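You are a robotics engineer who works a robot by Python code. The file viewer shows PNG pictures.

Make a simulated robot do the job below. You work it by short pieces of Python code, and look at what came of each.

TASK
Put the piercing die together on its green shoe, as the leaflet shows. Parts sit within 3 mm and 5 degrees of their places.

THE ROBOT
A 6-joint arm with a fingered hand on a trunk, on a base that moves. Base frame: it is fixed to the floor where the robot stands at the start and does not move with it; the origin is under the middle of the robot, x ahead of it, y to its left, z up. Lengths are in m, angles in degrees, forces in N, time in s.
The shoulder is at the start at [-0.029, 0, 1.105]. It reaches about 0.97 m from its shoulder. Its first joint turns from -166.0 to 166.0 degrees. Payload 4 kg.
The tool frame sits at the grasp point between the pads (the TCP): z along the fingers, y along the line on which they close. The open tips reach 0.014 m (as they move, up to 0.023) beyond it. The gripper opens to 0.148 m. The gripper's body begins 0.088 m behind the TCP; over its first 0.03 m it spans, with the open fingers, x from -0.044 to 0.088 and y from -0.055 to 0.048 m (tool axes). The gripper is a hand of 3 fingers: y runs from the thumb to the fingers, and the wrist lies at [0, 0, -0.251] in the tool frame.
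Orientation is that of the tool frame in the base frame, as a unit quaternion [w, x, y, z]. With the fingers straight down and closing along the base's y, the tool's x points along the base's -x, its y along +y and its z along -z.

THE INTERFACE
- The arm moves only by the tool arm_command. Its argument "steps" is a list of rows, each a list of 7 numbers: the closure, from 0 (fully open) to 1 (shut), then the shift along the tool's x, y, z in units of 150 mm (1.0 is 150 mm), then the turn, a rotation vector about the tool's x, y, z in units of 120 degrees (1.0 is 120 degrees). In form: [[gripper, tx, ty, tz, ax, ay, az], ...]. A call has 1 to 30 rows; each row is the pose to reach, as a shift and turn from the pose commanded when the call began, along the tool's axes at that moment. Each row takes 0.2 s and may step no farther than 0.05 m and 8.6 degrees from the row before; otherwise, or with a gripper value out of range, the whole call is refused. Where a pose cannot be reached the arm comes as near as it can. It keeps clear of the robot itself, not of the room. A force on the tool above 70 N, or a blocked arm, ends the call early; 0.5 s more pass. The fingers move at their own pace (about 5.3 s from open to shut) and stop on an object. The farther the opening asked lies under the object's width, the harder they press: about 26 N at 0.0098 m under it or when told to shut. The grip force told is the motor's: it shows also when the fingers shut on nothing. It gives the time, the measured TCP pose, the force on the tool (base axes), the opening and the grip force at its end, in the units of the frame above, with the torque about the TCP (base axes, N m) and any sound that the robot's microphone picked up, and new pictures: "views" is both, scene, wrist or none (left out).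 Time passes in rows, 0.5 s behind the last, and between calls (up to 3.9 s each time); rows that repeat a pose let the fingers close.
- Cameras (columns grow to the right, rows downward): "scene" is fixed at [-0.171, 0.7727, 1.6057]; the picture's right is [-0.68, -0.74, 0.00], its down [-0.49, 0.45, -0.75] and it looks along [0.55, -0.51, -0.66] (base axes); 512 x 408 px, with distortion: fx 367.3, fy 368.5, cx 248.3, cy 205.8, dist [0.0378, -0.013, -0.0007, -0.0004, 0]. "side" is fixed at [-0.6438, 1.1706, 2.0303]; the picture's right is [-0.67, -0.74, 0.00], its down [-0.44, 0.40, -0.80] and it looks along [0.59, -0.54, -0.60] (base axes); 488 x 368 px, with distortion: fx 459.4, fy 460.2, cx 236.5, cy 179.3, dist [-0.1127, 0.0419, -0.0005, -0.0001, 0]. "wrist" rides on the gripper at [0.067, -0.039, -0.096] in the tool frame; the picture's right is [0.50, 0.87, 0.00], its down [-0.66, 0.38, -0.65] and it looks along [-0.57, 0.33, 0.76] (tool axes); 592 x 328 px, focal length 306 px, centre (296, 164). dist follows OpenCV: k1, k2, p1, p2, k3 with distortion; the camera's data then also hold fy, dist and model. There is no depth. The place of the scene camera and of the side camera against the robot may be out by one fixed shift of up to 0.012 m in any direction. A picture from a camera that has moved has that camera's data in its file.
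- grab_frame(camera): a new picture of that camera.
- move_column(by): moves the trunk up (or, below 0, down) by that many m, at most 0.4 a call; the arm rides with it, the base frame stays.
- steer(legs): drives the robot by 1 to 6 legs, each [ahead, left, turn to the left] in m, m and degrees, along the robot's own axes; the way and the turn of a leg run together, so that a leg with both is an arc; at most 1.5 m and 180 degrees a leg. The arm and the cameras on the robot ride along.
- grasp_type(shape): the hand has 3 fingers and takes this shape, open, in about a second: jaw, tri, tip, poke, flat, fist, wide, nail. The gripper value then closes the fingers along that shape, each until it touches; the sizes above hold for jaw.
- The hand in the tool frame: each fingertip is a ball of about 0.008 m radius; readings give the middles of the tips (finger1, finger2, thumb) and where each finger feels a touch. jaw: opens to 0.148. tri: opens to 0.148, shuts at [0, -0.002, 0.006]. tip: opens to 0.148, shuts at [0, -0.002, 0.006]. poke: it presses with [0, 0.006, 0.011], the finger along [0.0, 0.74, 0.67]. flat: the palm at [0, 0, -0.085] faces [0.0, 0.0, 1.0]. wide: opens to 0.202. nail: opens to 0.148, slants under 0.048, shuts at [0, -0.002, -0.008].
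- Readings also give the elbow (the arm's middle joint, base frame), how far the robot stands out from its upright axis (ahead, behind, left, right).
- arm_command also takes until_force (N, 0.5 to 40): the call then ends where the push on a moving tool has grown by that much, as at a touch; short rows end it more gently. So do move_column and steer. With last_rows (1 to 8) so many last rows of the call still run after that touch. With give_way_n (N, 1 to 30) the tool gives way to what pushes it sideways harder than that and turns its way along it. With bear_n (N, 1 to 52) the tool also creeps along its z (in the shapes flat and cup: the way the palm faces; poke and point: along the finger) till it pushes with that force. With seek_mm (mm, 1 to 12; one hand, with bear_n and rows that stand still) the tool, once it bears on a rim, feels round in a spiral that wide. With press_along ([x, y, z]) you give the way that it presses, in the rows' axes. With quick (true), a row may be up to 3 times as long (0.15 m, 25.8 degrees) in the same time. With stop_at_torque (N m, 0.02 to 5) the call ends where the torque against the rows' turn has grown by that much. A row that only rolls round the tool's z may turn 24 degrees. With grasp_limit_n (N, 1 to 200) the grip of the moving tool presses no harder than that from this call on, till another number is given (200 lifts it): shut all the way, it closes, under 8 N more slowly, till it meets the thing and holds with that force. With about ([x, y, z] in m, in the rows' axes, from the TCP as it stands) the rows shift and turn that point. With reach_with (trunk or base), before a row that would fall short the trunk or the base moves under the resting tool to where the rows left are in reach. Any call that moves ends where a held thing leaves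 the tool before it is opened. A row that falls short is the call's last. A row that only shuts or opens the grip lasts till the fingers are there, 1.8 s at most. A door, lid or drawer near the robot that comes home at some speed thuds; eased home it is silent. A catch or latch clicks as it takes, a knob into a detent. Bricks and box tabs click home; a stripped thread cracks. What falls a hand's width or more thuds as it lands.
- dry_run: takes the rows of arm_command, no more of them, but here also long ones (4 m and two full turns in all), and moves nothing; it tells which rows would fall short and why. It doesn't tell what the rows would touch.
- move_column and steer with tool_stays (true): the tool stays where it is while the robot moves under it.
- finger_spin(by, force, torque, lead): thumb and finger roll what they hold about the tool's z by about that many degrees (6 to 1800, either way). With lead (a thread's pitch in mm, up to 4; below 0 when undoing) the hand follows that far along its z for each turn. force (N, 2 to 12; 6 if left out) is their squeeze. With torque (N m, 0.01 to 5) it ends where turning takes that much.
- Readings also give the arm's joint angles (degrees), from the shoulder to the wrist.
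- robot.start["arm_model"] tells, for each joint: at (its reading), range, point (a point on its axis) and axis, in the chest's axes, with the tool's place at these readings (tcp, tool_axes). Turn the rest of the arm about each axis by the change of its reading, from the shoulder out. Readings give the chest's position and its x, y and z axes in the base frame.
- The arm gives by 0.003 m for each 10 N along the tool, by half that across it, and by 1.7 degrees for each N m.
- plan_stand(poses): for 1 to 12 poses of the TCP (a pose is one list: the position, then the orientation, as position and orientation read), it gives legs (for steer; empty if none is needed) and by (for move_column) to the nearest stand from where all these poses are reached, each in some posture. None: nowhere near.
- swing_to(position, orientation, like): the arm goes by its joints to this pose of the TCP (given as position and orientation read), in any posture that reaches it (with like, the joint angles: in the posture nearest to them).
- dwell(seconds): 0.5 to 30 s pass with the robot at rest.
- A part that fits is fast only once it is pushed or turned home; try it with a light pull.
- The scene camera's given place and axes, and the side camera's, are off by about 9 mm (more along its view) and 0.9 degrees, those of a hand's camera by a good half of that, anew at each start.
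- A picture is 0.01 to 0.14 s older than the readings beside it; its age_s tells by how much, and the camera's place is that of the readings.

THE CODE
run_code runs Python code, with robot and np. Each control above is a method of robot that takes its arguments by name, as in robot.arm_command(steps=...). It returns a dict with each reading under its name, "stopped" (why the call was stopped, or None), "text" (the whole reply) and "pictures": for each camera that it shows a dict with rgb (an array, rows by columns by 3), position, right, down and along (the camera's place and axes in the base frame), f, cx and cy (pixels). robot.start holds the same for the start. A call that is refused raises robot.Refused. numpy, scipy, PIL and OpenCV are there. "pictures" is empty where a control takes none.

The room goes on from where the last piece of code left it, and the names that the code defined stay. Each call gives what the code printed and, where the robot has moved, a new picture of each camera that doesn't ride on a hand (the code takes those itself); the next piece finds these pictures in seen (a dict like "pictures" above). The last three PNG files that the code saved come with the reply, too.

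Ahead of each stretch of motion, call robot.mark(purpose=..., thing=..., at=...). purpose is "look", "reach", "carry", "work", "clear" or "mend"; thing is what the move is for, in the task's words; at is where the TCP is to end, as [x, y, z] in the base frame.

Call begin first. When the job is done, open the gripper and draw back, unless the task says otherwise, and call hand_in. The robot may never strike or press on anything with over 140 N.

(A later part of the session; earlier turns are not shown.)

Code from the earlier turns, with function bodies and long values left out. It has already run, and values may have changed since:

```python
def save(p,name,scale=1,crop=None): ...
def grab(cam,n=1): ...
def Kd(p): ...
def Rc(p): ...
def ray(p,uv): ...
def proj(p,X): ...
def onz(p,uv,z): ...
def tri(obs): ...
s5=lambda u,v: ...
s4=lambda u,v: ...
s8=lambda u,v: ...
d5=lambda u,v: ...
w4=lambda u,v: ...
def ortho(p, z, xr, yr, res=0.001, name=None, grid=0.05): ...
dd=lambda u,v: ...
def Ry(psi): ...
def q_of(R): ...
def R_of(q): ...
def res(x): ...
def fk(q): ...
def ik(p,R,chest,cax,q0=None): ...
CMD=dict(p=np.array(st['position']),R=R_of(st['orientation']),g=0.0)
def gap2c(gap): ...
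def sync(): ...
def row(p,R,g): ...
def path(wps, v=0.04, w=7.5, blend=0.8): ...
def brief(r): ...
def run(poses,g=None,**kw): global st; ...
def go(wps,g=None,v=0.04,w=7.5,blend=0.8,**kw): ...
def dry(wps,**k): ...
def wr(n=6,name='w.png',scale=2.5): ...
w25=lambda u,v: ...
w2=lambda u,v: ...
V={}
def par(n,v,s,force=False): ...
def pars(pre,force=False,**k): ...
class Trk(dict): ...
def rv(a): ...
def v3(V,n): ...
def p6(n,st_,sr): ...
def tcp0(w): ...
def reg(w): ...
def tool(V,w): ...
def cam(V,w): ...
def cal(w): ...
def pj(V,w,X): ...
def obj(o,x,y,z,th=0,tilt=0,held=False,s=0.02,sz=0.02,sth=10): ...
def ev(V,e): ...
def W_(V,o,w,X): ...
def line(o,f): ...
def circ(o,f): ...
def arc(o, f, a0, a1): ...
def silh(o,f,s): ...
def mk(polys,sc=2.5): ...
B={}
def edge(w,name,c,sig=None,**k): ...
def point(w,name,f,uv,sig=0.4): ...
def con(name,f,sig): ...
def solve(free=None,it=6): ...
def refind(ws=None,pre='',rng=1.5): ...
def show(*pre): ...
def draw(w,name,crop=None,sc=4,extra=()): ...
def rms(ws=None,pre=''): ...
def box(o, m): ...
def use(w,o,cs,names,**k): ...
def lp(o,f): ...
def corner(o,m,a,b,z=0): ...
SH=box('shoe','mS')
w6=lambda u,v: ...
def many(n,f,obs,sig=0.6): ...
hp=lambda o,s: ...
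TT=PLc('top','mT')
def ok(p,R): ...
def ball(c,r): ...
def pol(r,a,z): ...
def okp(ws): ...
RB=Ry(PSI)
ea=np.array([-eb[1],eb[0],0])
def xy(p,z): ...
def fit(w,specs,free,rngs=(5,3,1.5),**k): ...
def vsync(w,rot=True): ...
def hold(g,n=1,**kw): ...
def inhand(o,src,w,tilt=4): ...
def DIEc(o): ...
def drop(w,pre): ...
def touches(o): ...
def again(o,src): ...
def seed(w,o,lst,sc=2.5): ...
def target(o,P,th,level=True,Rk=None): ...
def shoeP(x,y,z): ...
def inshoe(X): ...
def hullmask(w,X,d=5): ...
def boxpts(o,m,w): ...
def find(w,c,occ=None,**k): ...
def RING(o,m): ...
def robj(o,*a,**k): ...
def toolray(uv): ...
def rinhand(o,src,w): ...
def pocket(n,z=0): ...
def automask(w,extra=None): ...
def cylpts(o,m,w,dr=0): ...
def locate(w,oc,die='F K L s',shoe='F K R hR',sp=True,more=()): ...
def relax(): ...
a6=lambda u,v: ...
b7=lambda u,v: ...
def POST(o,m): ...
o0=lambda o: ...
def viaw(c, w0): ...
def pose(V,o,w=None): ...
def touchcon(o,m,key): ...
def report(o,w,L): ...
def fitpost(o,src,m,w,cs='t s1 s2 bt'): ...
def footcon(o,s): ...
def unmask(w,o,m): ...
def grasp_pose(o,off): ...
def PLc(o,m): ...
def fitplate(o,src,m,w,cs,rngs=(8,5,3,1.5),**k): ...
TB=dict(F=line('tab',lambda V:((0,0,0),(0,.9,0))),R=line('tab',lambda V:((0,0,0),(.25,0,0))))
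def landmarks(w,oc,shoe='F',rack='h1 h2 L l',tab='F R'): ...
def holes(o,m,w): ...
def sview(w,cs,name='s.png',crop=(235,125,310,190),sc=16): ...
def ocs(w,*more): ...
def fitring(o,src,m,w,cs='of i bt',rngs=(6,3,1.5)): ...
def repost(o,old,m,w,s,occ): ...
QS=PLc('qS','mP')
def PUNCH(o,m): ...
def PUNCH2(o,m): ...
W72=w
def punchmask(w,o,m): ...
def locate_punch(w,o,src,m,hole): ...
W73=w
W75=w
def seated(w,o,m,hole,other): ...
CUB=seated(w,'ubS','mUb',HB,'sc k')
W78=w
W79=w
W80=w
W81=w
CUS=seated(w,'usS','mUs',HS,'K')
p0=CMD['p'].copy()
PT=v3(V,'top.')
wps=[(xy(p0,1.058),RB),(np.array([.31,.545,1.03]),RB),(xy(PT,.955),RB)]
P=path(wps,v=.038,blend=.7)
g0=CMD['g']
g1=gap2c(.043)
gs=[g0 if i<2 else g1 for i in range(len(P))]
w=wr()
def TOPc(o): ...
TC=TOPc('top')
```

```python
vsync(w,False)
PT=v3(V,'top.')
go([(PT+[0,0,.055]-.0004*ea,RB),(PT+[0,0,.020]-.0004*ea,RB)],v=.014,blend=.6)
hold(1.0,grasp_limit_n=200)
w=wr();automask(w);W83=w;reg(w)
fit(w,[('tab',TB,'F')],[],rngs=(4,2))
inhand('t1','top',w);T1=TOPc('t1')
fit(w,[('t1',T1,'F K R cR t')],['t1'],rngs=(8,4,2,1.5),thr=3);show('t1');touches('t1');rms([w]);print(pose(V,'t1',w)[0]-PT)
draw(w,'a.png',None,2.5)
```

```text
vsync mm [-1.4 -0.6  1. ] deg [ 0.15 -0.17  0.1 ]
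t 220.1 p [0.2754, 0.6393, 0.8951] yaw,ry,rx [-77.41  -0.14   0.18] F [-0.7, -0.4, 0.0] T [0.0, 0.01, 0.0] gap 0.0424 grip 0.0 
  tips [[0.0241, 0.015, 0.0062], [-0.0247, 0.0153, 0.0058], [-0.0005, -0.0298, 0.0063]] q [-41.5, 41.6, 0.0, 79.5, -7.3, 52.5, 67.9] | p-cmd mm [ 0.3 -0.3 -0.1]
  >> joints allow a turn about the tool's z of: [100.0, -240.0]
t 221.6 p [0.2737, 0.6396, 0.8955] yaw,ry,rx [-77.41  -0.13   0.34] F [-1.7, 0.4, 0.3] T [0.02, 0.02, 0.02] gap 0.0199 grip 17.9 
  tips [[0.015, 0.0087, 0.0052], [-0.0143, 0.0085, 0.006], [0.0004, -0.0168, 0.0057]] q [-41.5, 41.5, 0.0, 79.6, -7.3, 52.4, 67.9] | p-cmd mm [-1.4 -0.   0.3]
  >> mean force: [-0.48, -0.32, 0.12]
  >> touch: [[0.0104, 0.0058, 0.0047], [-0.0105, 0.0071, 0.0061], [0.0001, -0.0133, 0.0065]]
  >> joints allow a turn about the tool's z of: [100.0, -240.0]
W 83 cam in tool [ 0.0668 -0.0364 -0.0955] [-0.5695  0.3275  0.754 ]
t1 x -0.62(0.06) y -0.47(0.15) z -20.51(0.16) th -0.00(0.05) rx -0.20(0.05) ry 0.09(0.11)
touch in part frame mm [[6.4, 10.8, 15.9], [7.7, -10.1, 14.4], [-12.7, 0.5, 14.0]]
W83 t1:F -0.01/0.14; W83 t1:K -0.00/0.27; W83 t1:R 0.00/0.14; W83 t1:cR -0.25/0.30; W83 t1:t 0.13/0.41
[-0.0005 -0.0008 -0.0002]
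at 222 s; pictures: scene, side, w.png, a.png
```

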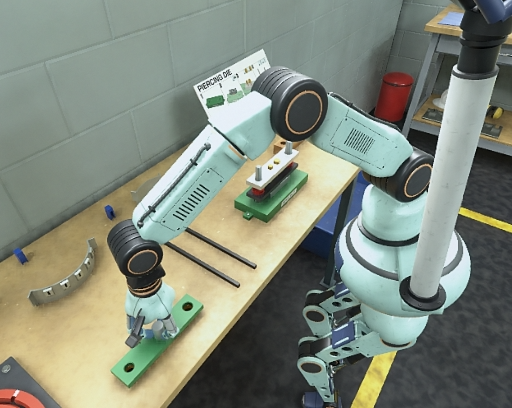

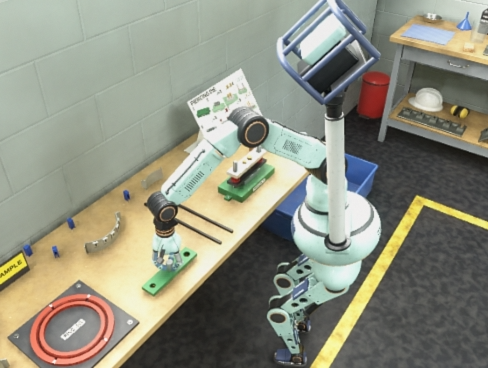

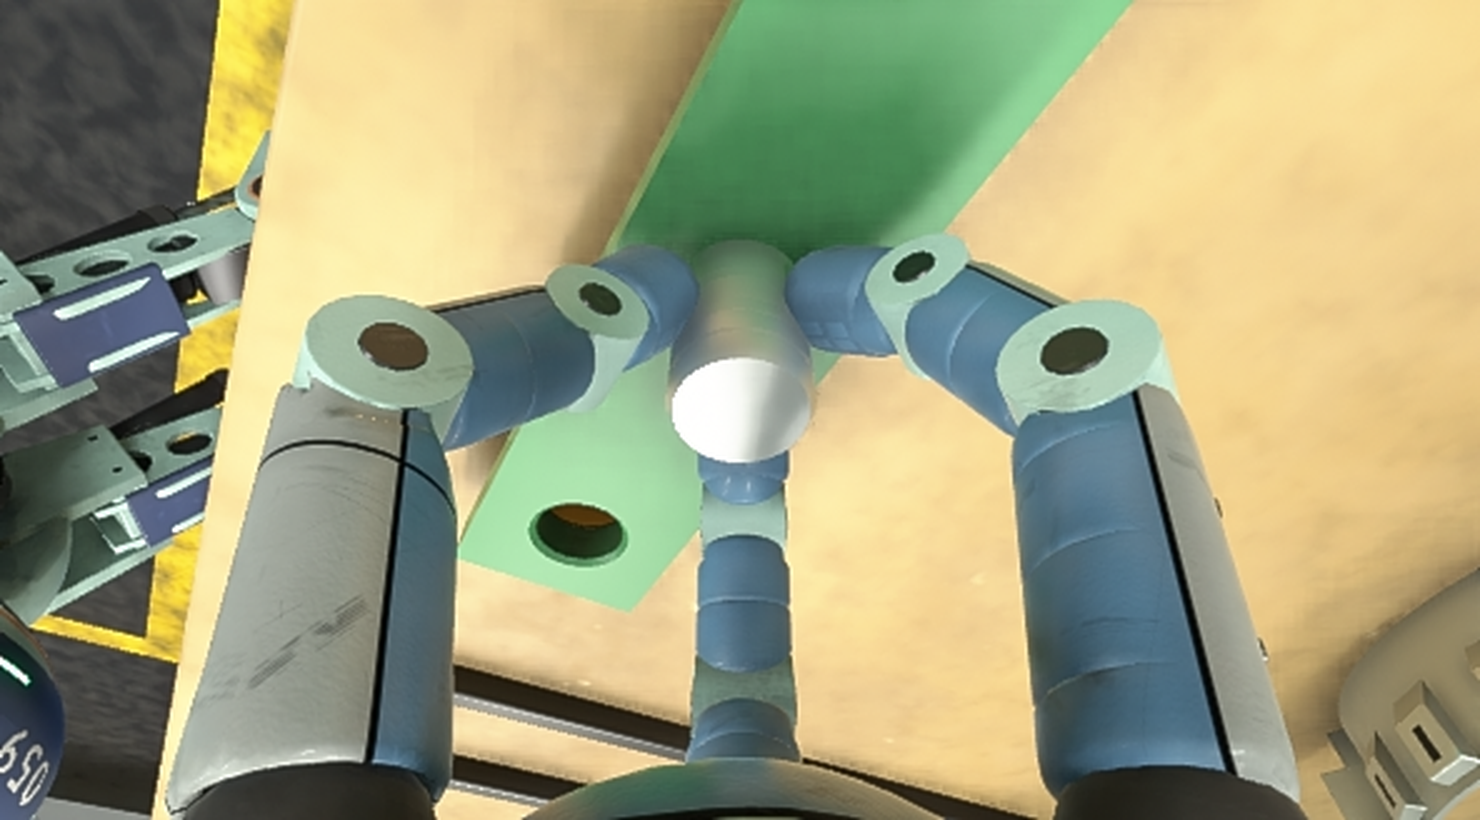

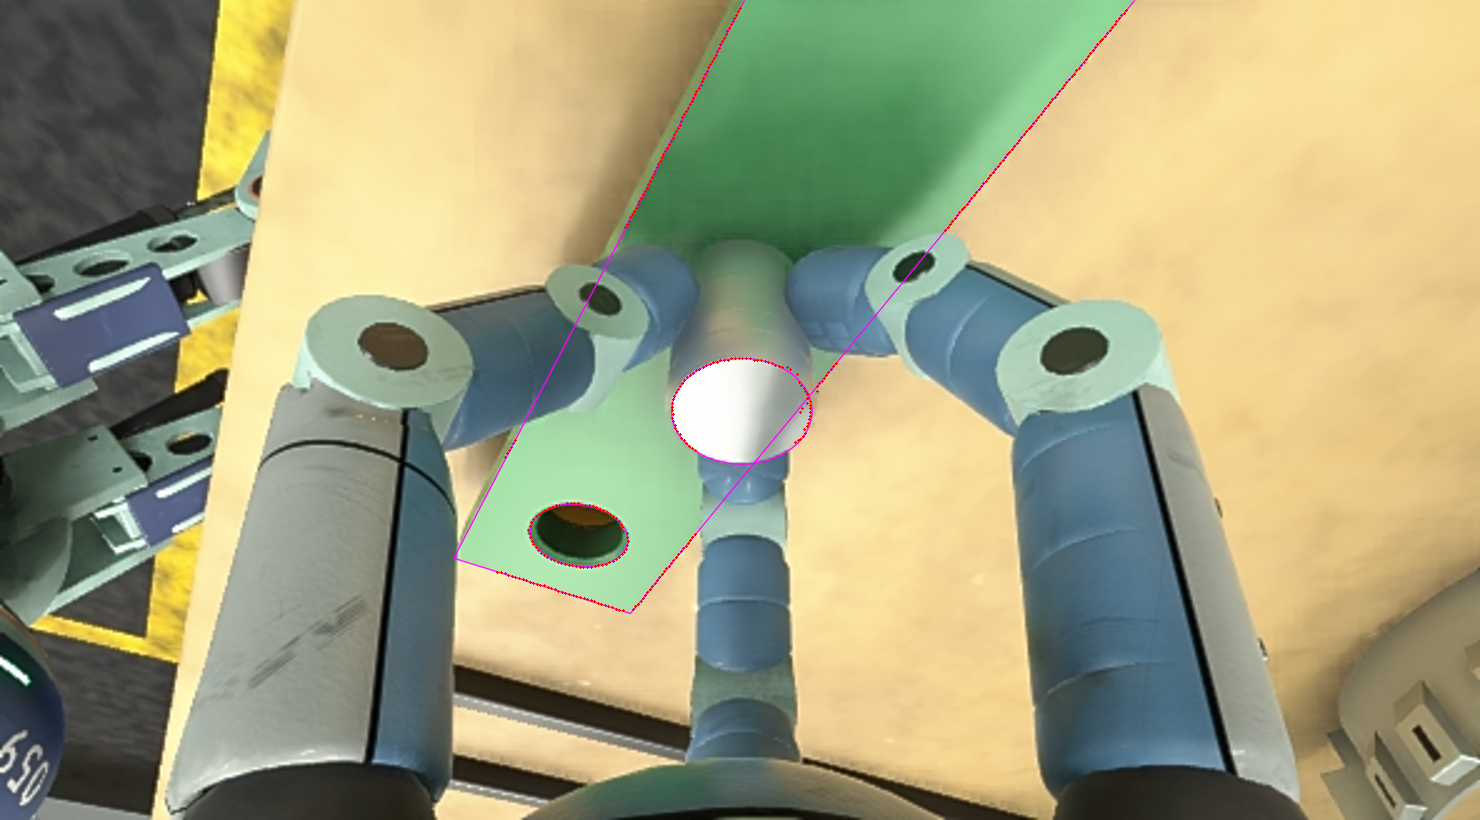

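```python
robot.mark(purpose='carry',thing='top plate',at=shoeP(0,0,.124).tolist())
p0=CMD['p'].copy()
go([(p0+[0,0,.018],RB)],v=.006)
w=wr();automask(w);W84=w;reg(w)
def fittop(o,src,w,cs='F K R cR t',rngs=(8,4,2,1.5),**k):
    again(o,src);T=TOPc(o)
    for r in rngs:
        sm=hullmask(w,np.vstack([circ(o,lambda V,z=z:(0,0,z,.0125))(V,w,np.linspace(0,1,24)) for z in (0,.0355)]),5)
        use(w,o,T,' '.join(c for c in cs.split() if c!='t'),rng=r,thr=3,occ=sm|k.get('occ',0))
        if 't' in cs.split(): use(w,o,T,'t',rng=r,thr=3)
        solve([o+'.'],it=5)
    show(o);touches(o);rms([w],o);return T
T=fittop('t2','t1',w)
draw(w,'a.png',None,2.5)
```

```text
t 222.9 p [0.2755, 0.6399, 0.9146] yaw,ry,rx [-77.41  -0.14   0.18] F [0.0, -0.4, -14.3] T [-0.04, 0.0, 0.04] gap 0.0182 grip 26.1 
  tips [[0.0154, 0.0091, 0.006], [-0.0143, 0.0085, 0.006], [0.0004, -0.0168, 0.0057]] q [-41.7, 39.9, 0.0, 79.4, -7.2, 54.3, 67.8] | p-cmd mm [0.4 0.3 1.4]
  >> touch: [[0.0111, 0.0064, 0.0055], [-0.0099, 0.0068, 0.0054], [0.0002, -0.0121, 0.0059]]
  >> joints allow a turn about the tool's z of: [100.0, -240.0]
W 84 cam in tool [ 0.0668 -0.0374 -0.0946] [-0.5665  0.3271  0.7564]
t2 x 0.11(0.06) y -0.48(0.14) z -21.35(0.16) th 0.22(0.05) rx -0.62(0.05) ry -0.92(0.10)
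touch in part frame mm [[6.6, 11.4, 15.9], [6.9, -9.6, 15.7], [-12.0, 0.6, 15.7]]
W84 t2:F -0.00/0.14; W84 t2:K 0.01/0.09; W84 t2:R 0.00/0.12; W84 t2:cR -0.14/0.38; W84 t2:t 0.11/0.37
at 223 s; pictures: scene, side, w.png, a.png
```

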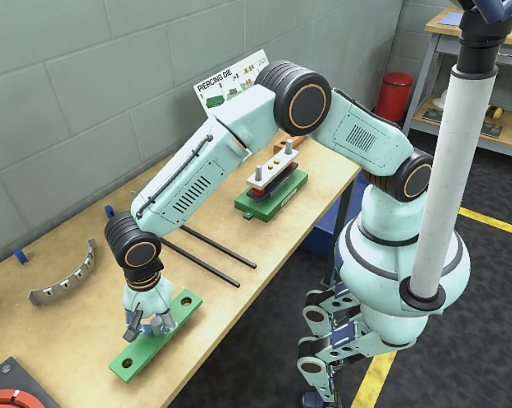

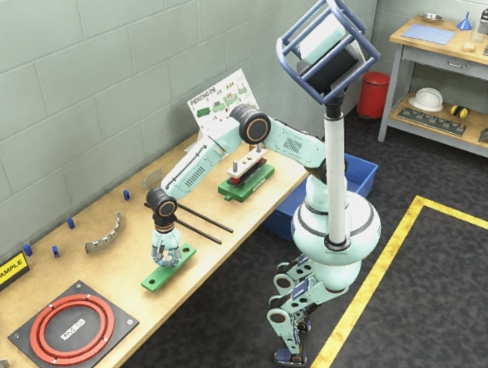

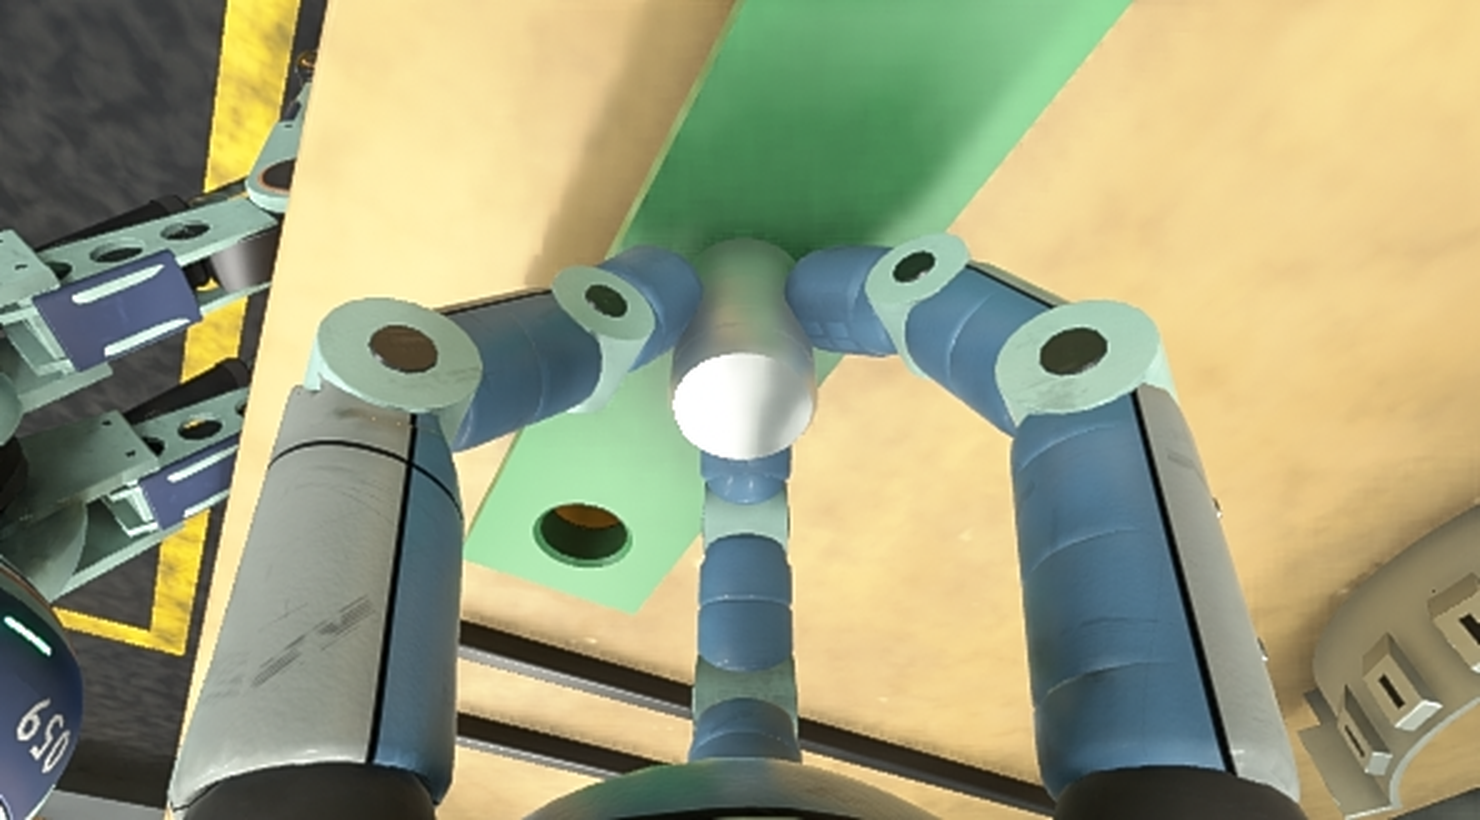

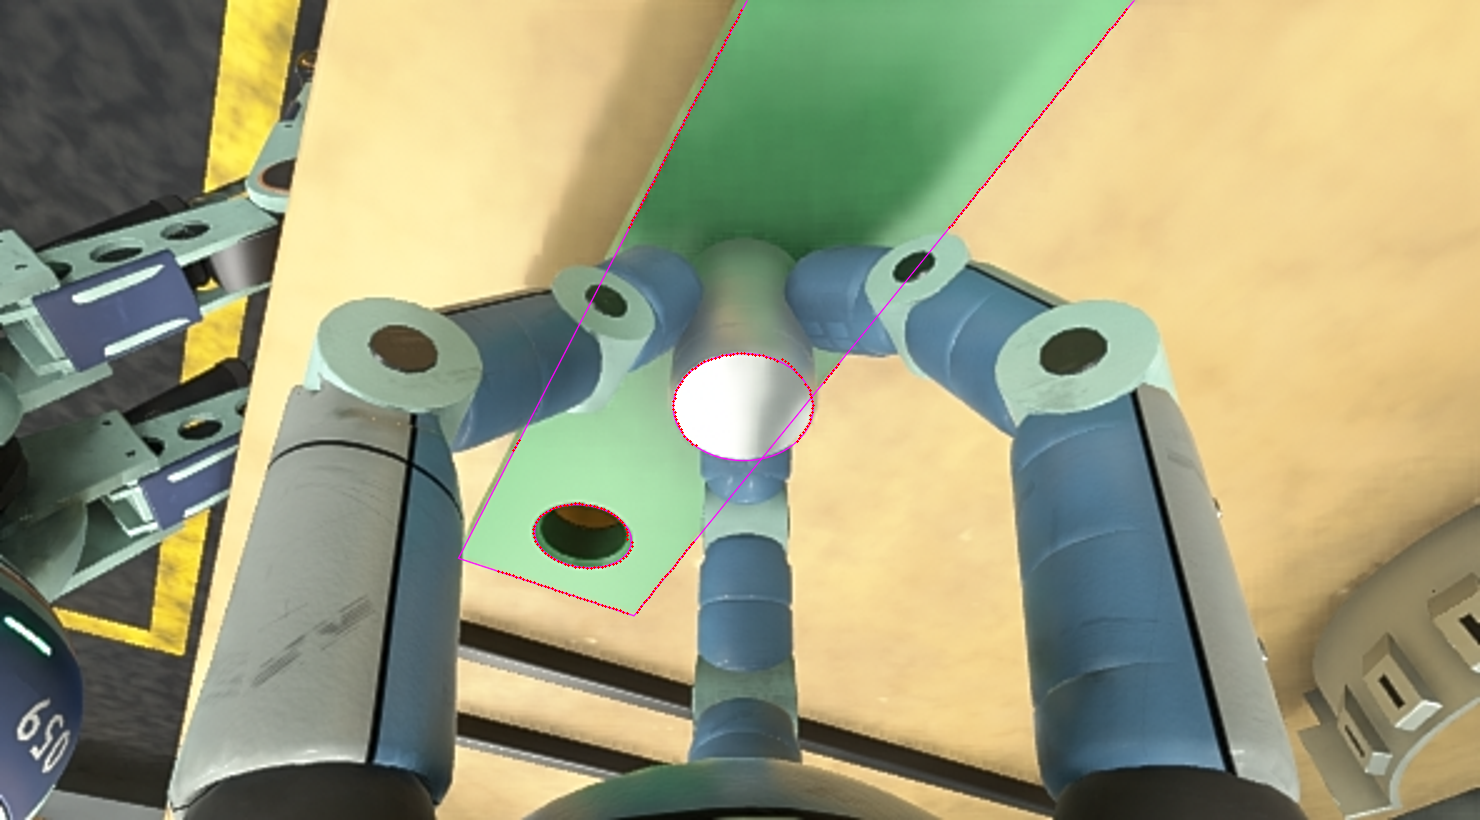

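```python
p0=CMD['p'].copy()
wps=[(p0+[0,0,.04]-.01*ea,RB),(xy(shoeP(0,.27,0),1.085),RB),(xy(shoeP(0,0,0),1.076),RB)]
P=path(wps,v=.027,blend=1.15);print(len(P),okp(P))
run(P)
w=wr();automask(w);W85=w;reg(w)
T=fittop('t3','t2',w,rngs=(10,6,3,1.5))
def loctop(o,w):
    oc=hullmask(w,boxpts(o,'mT',w),7)|hullmask(w,np.vstack([QS[k](V,w,np.linspace(0,1,5))+[0,0,dz] for k in 'FK' for dz in (0,-.06)]),5)|hullmask(w,np.vstack([circ(o,lambda V,z=z:(0,0,z,.0125))(V,w,np.linspace(0,1,24)) for z in (0,.0355)]),5)
    landmarks(w,oc,shoe='F K R');show(w['id']);rms([w])
    print('bush bottoms R',inshoe(W_(V,o,w,np.array([0,-V['mS.p'],-.024]))),'L',inshoe(W_(V,o,w,np.array([0,V['mS.p'],-.024]))),'roll',round(float(np.degrees(pose(V,o,w)[1][2,0])),2))
loctop('t3',w)
print('posts',inshoe(pose(V,'pR')[0]),inshoe(pose(V,'pL')[0]))
draw(w,'a.png',None,2.5)
```

```text
27 every row is in reach
t 228.8 p [0.4757, 0.1048, 1.0754] yaw,ry,rx [-77.41  -0.13   0.34] F [0.4, 0.6, -15.0] T [-0.05, -0.03, 0.02] gap 0.0182 grip 26.1 
  tips [[0.0151, 0.008, 0.0068], [-0.0143, 0.0085, 0.006], [0.0004, -0.0168, 0.0057]] q [30.3, -7.4, 0.0, 122.3, 5.4, 57.6, -10.6] | p-cmd mm [ 3.4  0.3 -0.6]
  >> touch: [[0.0111, 0.0063, 0.0059], [-0.01, 0.0061, 0.0058], [0.0004, -0.0135, 0.0057]]
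  >> joints allow a turn about the tool's z of: [180.0, -160.0]
W 85 cam in tool [ 0.0671 -0.0387 -0.0952] [-0.568   0.3271  0.7552]
t3 x -0.29(0.06) y -0.43(0.15) z -21.18(0.16) th 0.60(0.05) rx -1.19(0.05) ry -0.95(0.11)
touch in part frame mm [[7.0, 11.1, 15.4], [6.5, -10.0, 15.1], [-12.9, 0.6, 15.7]]
W85 t3:F 0.01/0.24; W85 t3:K -0.02/0.11; W85 t3:R -0.01/0.35; W85 t3:cR -0.14/0.30; W85 t3:t 0.04/0.42
W85 tx -0.12(0.28) rx 0.05(0.05) ty 0.16(0.54) ry 0.06(0.06) tz 0.05(0.44) rz 0.03(0.07)
W85 t3:F 0.01/0.24; W85 t3:K -0.02/0.11; W85 t3:R -0.01/0.35; W85 t3:cR -0.14/0.30; W85 t3:t 0.04/0.42; W85 shoe:F 0.00/0.31; W85 tab:F -0.12/0.37; W85 tab:R -0.01/0.08
bush bottoms R [[  4.4  -85.65 149.35]] L [[  2.72  84.01 146.71]] roll 1.09
posts [ -1.78 -85.53 123.88] [  0.38  83.9  124.16]
at 229 s; pictures: scene, side, w.png, a.png
```

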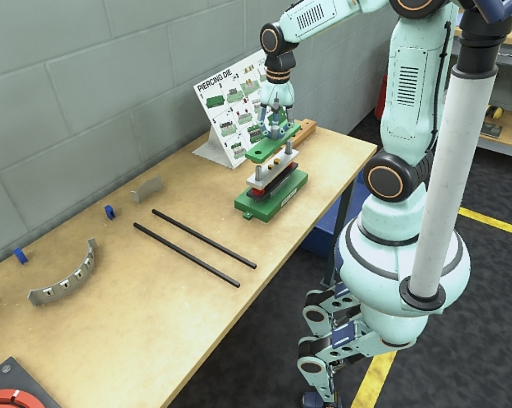

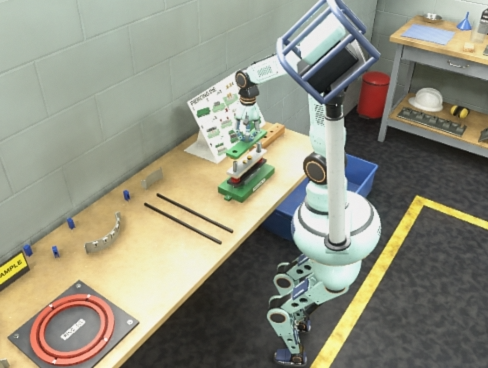

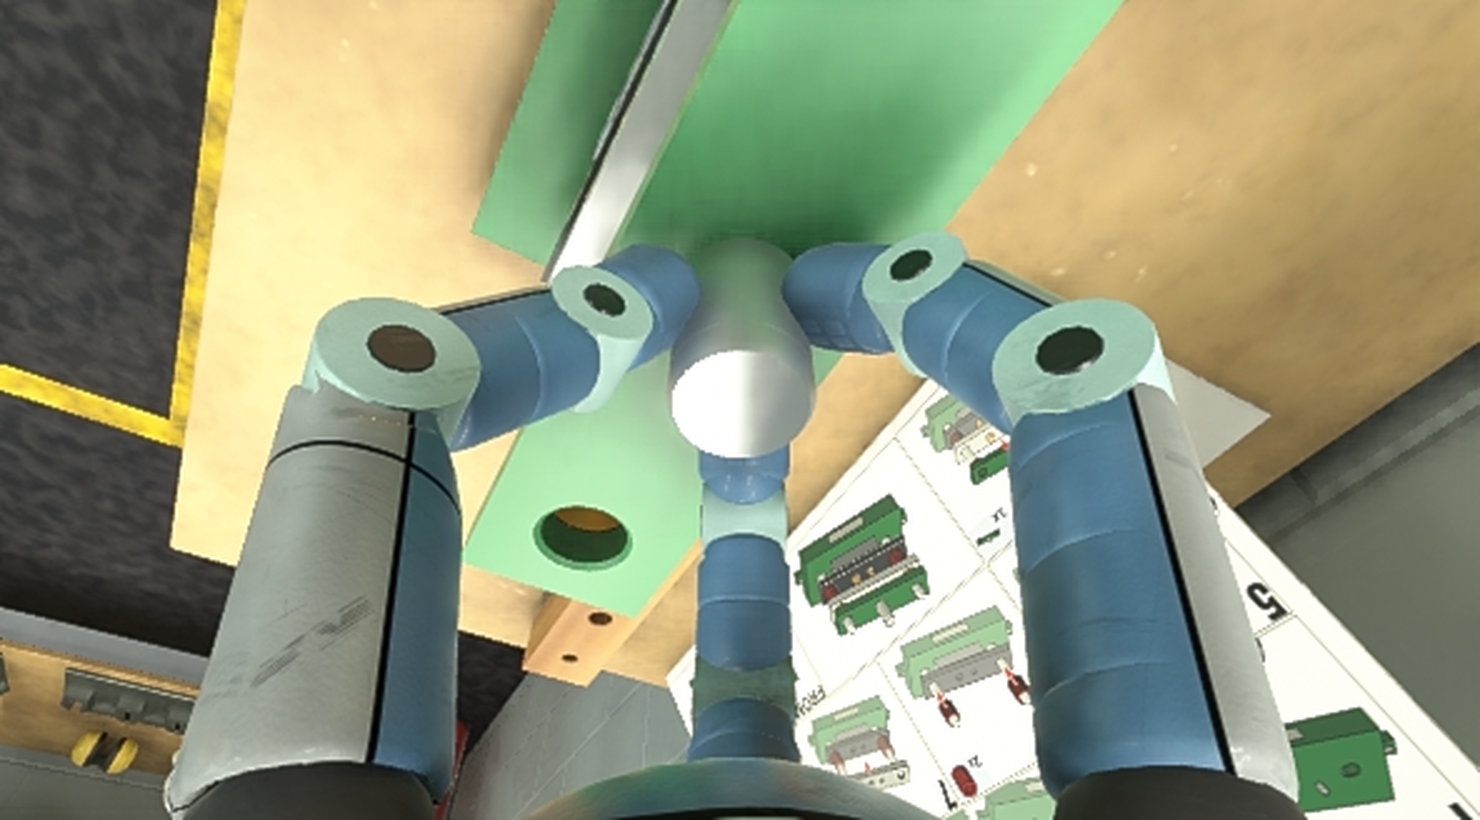

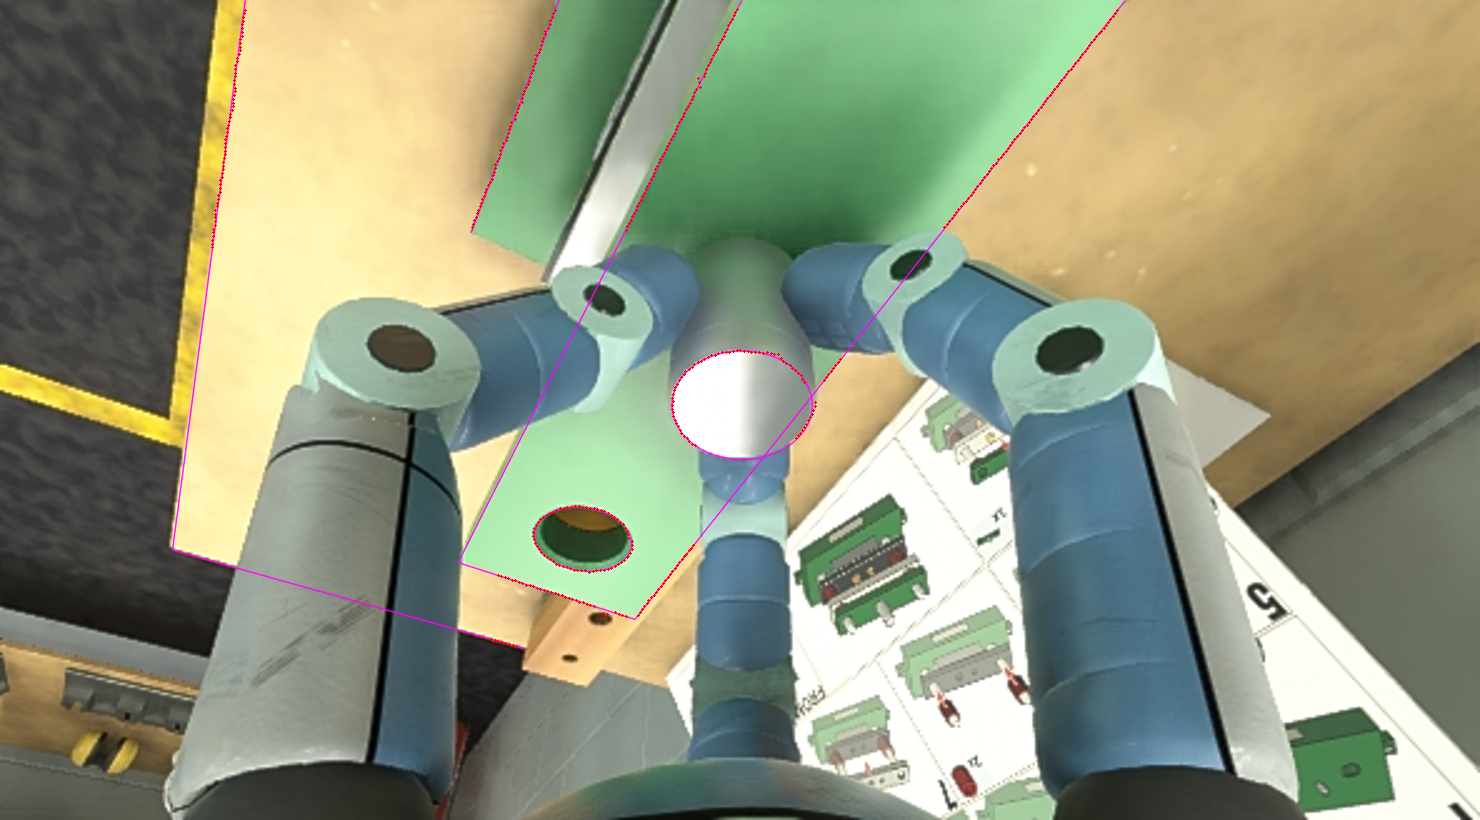

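```python
robj('pR2',*pose(V,'pR')[0],s=.002,sz=.0005);robj('pL2',*pose(V,'pL')[0],s=.002,sz=.0005)
CR=POST('pR2','mP1');CL=POST('pL2','mP2')
for r in (5,3,1.5):
    for x in (W72,W73,W75,W78,W79,W81): use(x,'pR2',CR,'t',rng=r)
    for x in (W80,W81): use(x,'pL2',CL,'t',rng=r*1.6)
    solve(['pR2.','pL2.'])
print(inshoe(v3(V,'pR2.')),inshoe(v3(V,'pL2.')));rms(None,'pR2');rms(None,'pL2')
use(w,'shoe',SH,'R',rng=3);use(w,'qS',QS,'F',rng=2);solve([w['id']+'.']);show(w['id']);rms([w],'shoe');rms([w],'qS')
loctop('t3',w)
print('qS holes',inshoe(W_(V,'qS',w,np.array([[0,-V['mS.p'],0],[0,V['mS.p'],0]]))))
draw(W81,'a.png',None,2.5)
S=sview(w,[CR['t'],CL['t']]+[T[k] for k in 'F K L R cL'.split()],crop=(230,110,315,205),sc=11)
```

```text
[ -0.54 -84.47 124.02] [ -0.08  84.07 122.09]
W51 pR2:t -0.05/0.20; W51 pR2:v1 -0.00/0.23; W51 pR2:v2 -0.27/0.46; W72 pR2:t -0.25/0.38; W73 pR2:t -0.25/0.50; W75 pR2:t -0.12/0.36; W78 pR2:t -0.25/0.33; W79 pR2:t -0.38/0.75; W81 pR2:t 0.00/0.40
W80 pL2:t 0.15/0.26; W81 pL2:t 0.16/0.30
W85 tx 0.19(0.21) rx 0.05(0.05) ty 0.28(0.54) ry 0.10(0.05) tz 0.24(0.43) rz 0.02(0.06)
W85 shoe:F -0.13/0.32
W85 qS:F 0.06/0.15
W85 tx 0.20(0.21) rx 0.05(0.05) ty 0.28(0.54) ry 0.10(0.05) tz 0.24(0.43) rz 0.01(0.06)
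W85 t3:F 0.01/0.24; W85 t3:K -0.02/0.11; W85 t3:R -0.01/0.35; W85 t3:cR -0.14/0.30; W85 t3:t 0.04/0.42; W85 qS:F 0.06/0.15; W85 shoe:F -0.13/0.32; W85 tab:F -0.12/0.38; W85 tab:R -0.01/0.10
bush bottoms R [[  4.67 -85.59 149.54]] L [[  3.05  84.08 146.93]] roll 1.04
qS holes [[  0.13 -85.26  79.32]
 [ -0.94  84.43  78.74]]
at 229 s; pictures: a.png, s.png
```

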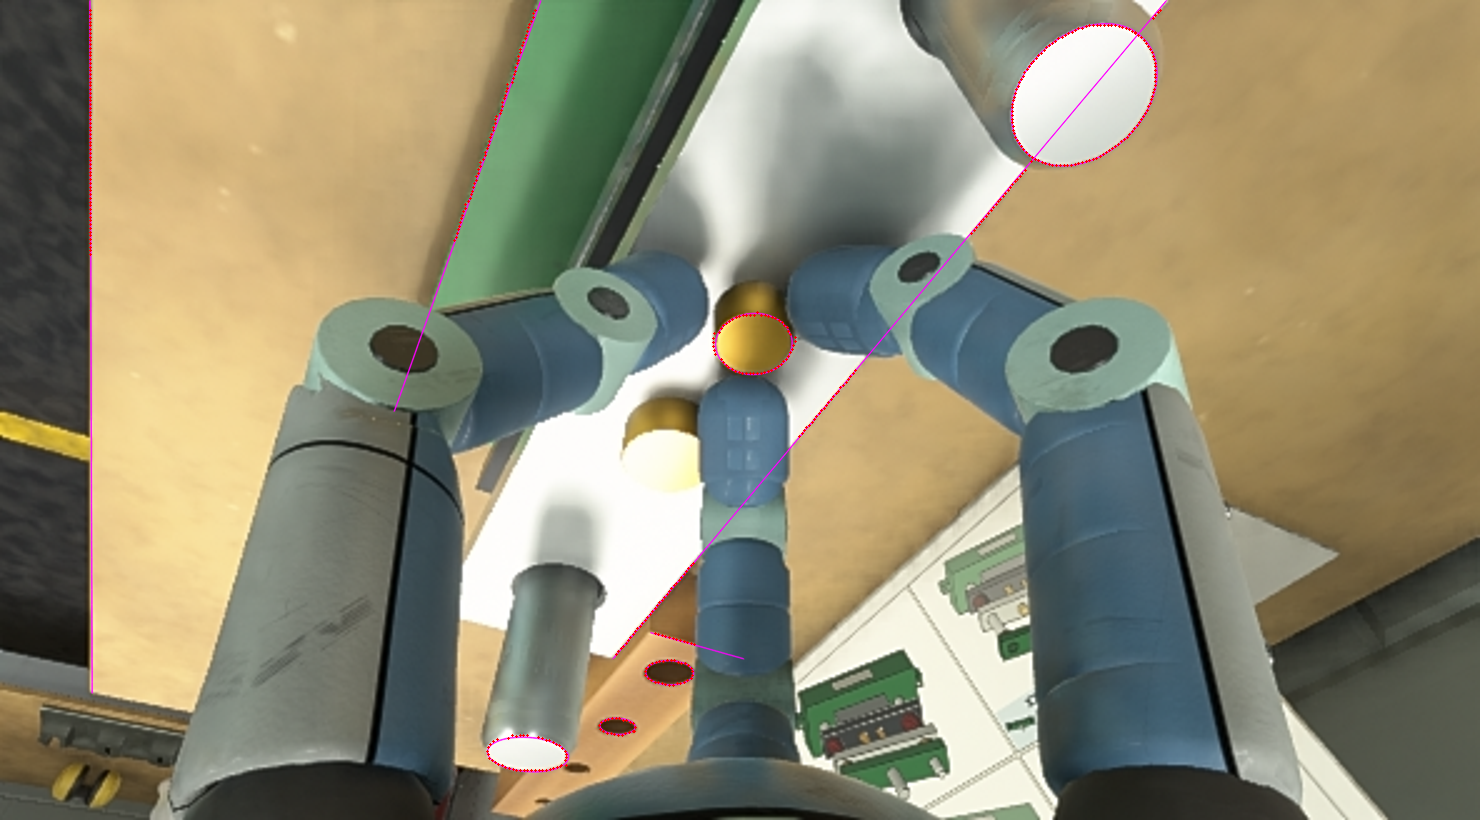

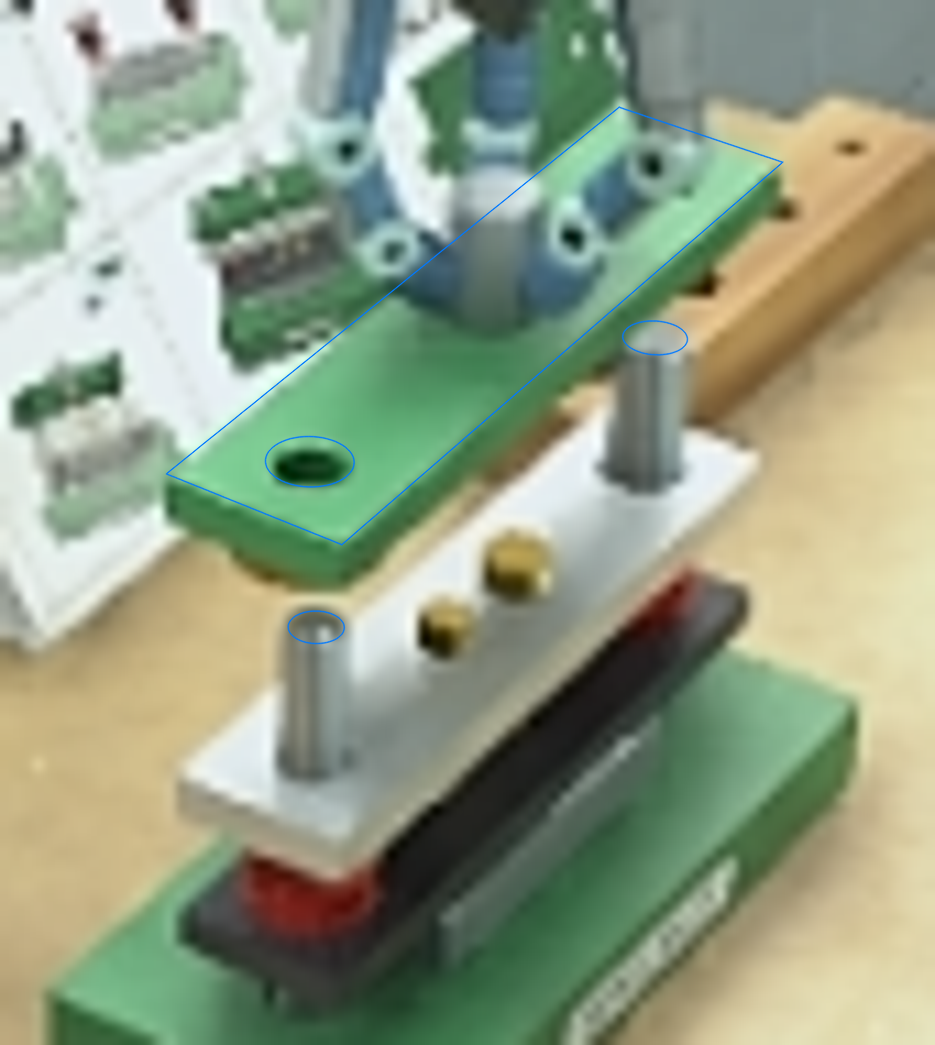

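```python
vsync(w)
pt,Rt=target('t3',shoeP(-.0004,-.0002,.124+.024+.005),V['shoe.th'])
print(pt,np.degrees((Rt*RB.inv()).as_rotvec()))
go([(pt,Rt)],v=.006)
w=wr();automask(w);W86=w;reg(w)
T=fittop('t4','t3',w,rngs=(6,3,1.5))
loctop('t4',w)
oc=hullmask(w,boxpts('t4','mT',w),5);use(w,'qS',QS,'F',rng=2,occ=oc)
SH['Rn']=lambda V,w,t:SH['R'](V,w,t*.3);SH['Rn'].closed=False
SH['Rf']=lambda V,w,t:SH['R'](V,w,.7+t*.3);SH['Rf'].closed=False
key='Rn' if inshoe(SH['Rn'](V,w,np.array([.5]))[0])[0]<0 else 'Rf'
use(w,'shoe',SH,key,rng=3);loctop('t4',w)
draw(w,'a.png',None,2.5)
S=sview(w,[CR['t'],CL['t']]+[T[k] for k in 'F K L R cL'.split()],crop=(230,110,315,205),sc=11)
```

```text
vsync mm [ 3.6  0.7 -0.6] deg [ 0.33 -0.03  0.01]
[0.4725 0.1043 1.0562] [ 0.9577  1.1829 -0.5521]
t 230.3 p [0.4712, 0.1024, 1.0564] yaw,ry,rx [-77.83   1.14   0.77] F [0.7, -0.6, -14.8] T [-0.02, 0.0, 0.02] gap 0.0181 grip 25.8 
  tips [[0.0151, 0.008, 0.0068], [-0.0137, 0.0089, 0.0061], [0.0004, -0.0168, 0.0057]] q [30.8, -5.8, 0.0, 124.1, 6.4, 55.5, -11.5] | p-cmd mm [-1.3 -1.9  0.2]
  >> touch: [[0.0112, 0.0067, 0.0061], [-0.0108, 0.006, 0.0061], [-0.0001, -0.0122, 0.0062]]
  >> joints allow a turn about the tool's z of: [180.0, -160.0]
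W 86 cam in tool [ 0.0658 -0.0383 -0.0942] [-0.5664  0.326   0.7568]
t4 x -0.25(0.06) y -0.66(0.15) z -21.35(0.16) th 0.13(0.05) rx -1.21(0.05) ry -1.28(0.11)
touch in part frame mm [[7.3, 11.5, 15.3], [6.6, -10.5, 14.9], [-11.6, 0.3, 15.4]]
W86 t4:F 0.05/0.25; W86 t4:K -0.03/0.14; W86 t4:R 0.08/0.17; W86 t4:cR -0.18/0.37; W86 t4:t 0.13/0.33
W86 tx 0.34(0.26) rx -0.00(0.05) ty 0.71(0.45) ry 0.07(0.06) tz -0.23(0.34) rz -0.01(0.05)
W86 t4:F 0.05/0.25; W86 t4:K -0.03/0.14; W86 t4:R 0.08/0.17; W86 t4:cR -0.18/0.37; W86 t4:t 0.13/0.33; W86 shoe:F 0.13/0.39; W86 rack:h2 -0.09/0.21; W86 tab:F -0.12/0.39; W86 tab:R 0.03/0.10
bush bottoms R [[ -1.98 -86.78 128.29]] L [[ -0.88  82.91 127.73]] roll 0.22
W86 tx 0.87(0.18) rx -0.01(0.05) ty 0.84(0.45) ry 0.15(0.05) tz -0.00(0.33) rz -0.06(0.05)
W86 t4:F 0.05/0.25; W86 t4:K -0.03/0.14; W86 t4:R 0.08/0.17; W86 t4:cR -0.18/0.37; W86 t4:t 0.13/0.33; W86 qS:F 0.12/0.19; W86 shoe:F -0.13/0.35; W86 rack:h2 -0.12/0.23; W86 tab:F -0.01/0.39; W86 tab:R 0.13/0.13
bush bottoms R [[ -1.57 -86.75 128.5 ]] L [[ -0.32  82.94 127.97]] roll 0.14
at 230 s; pictures: scene, side, w.png, a.png, s.png
```

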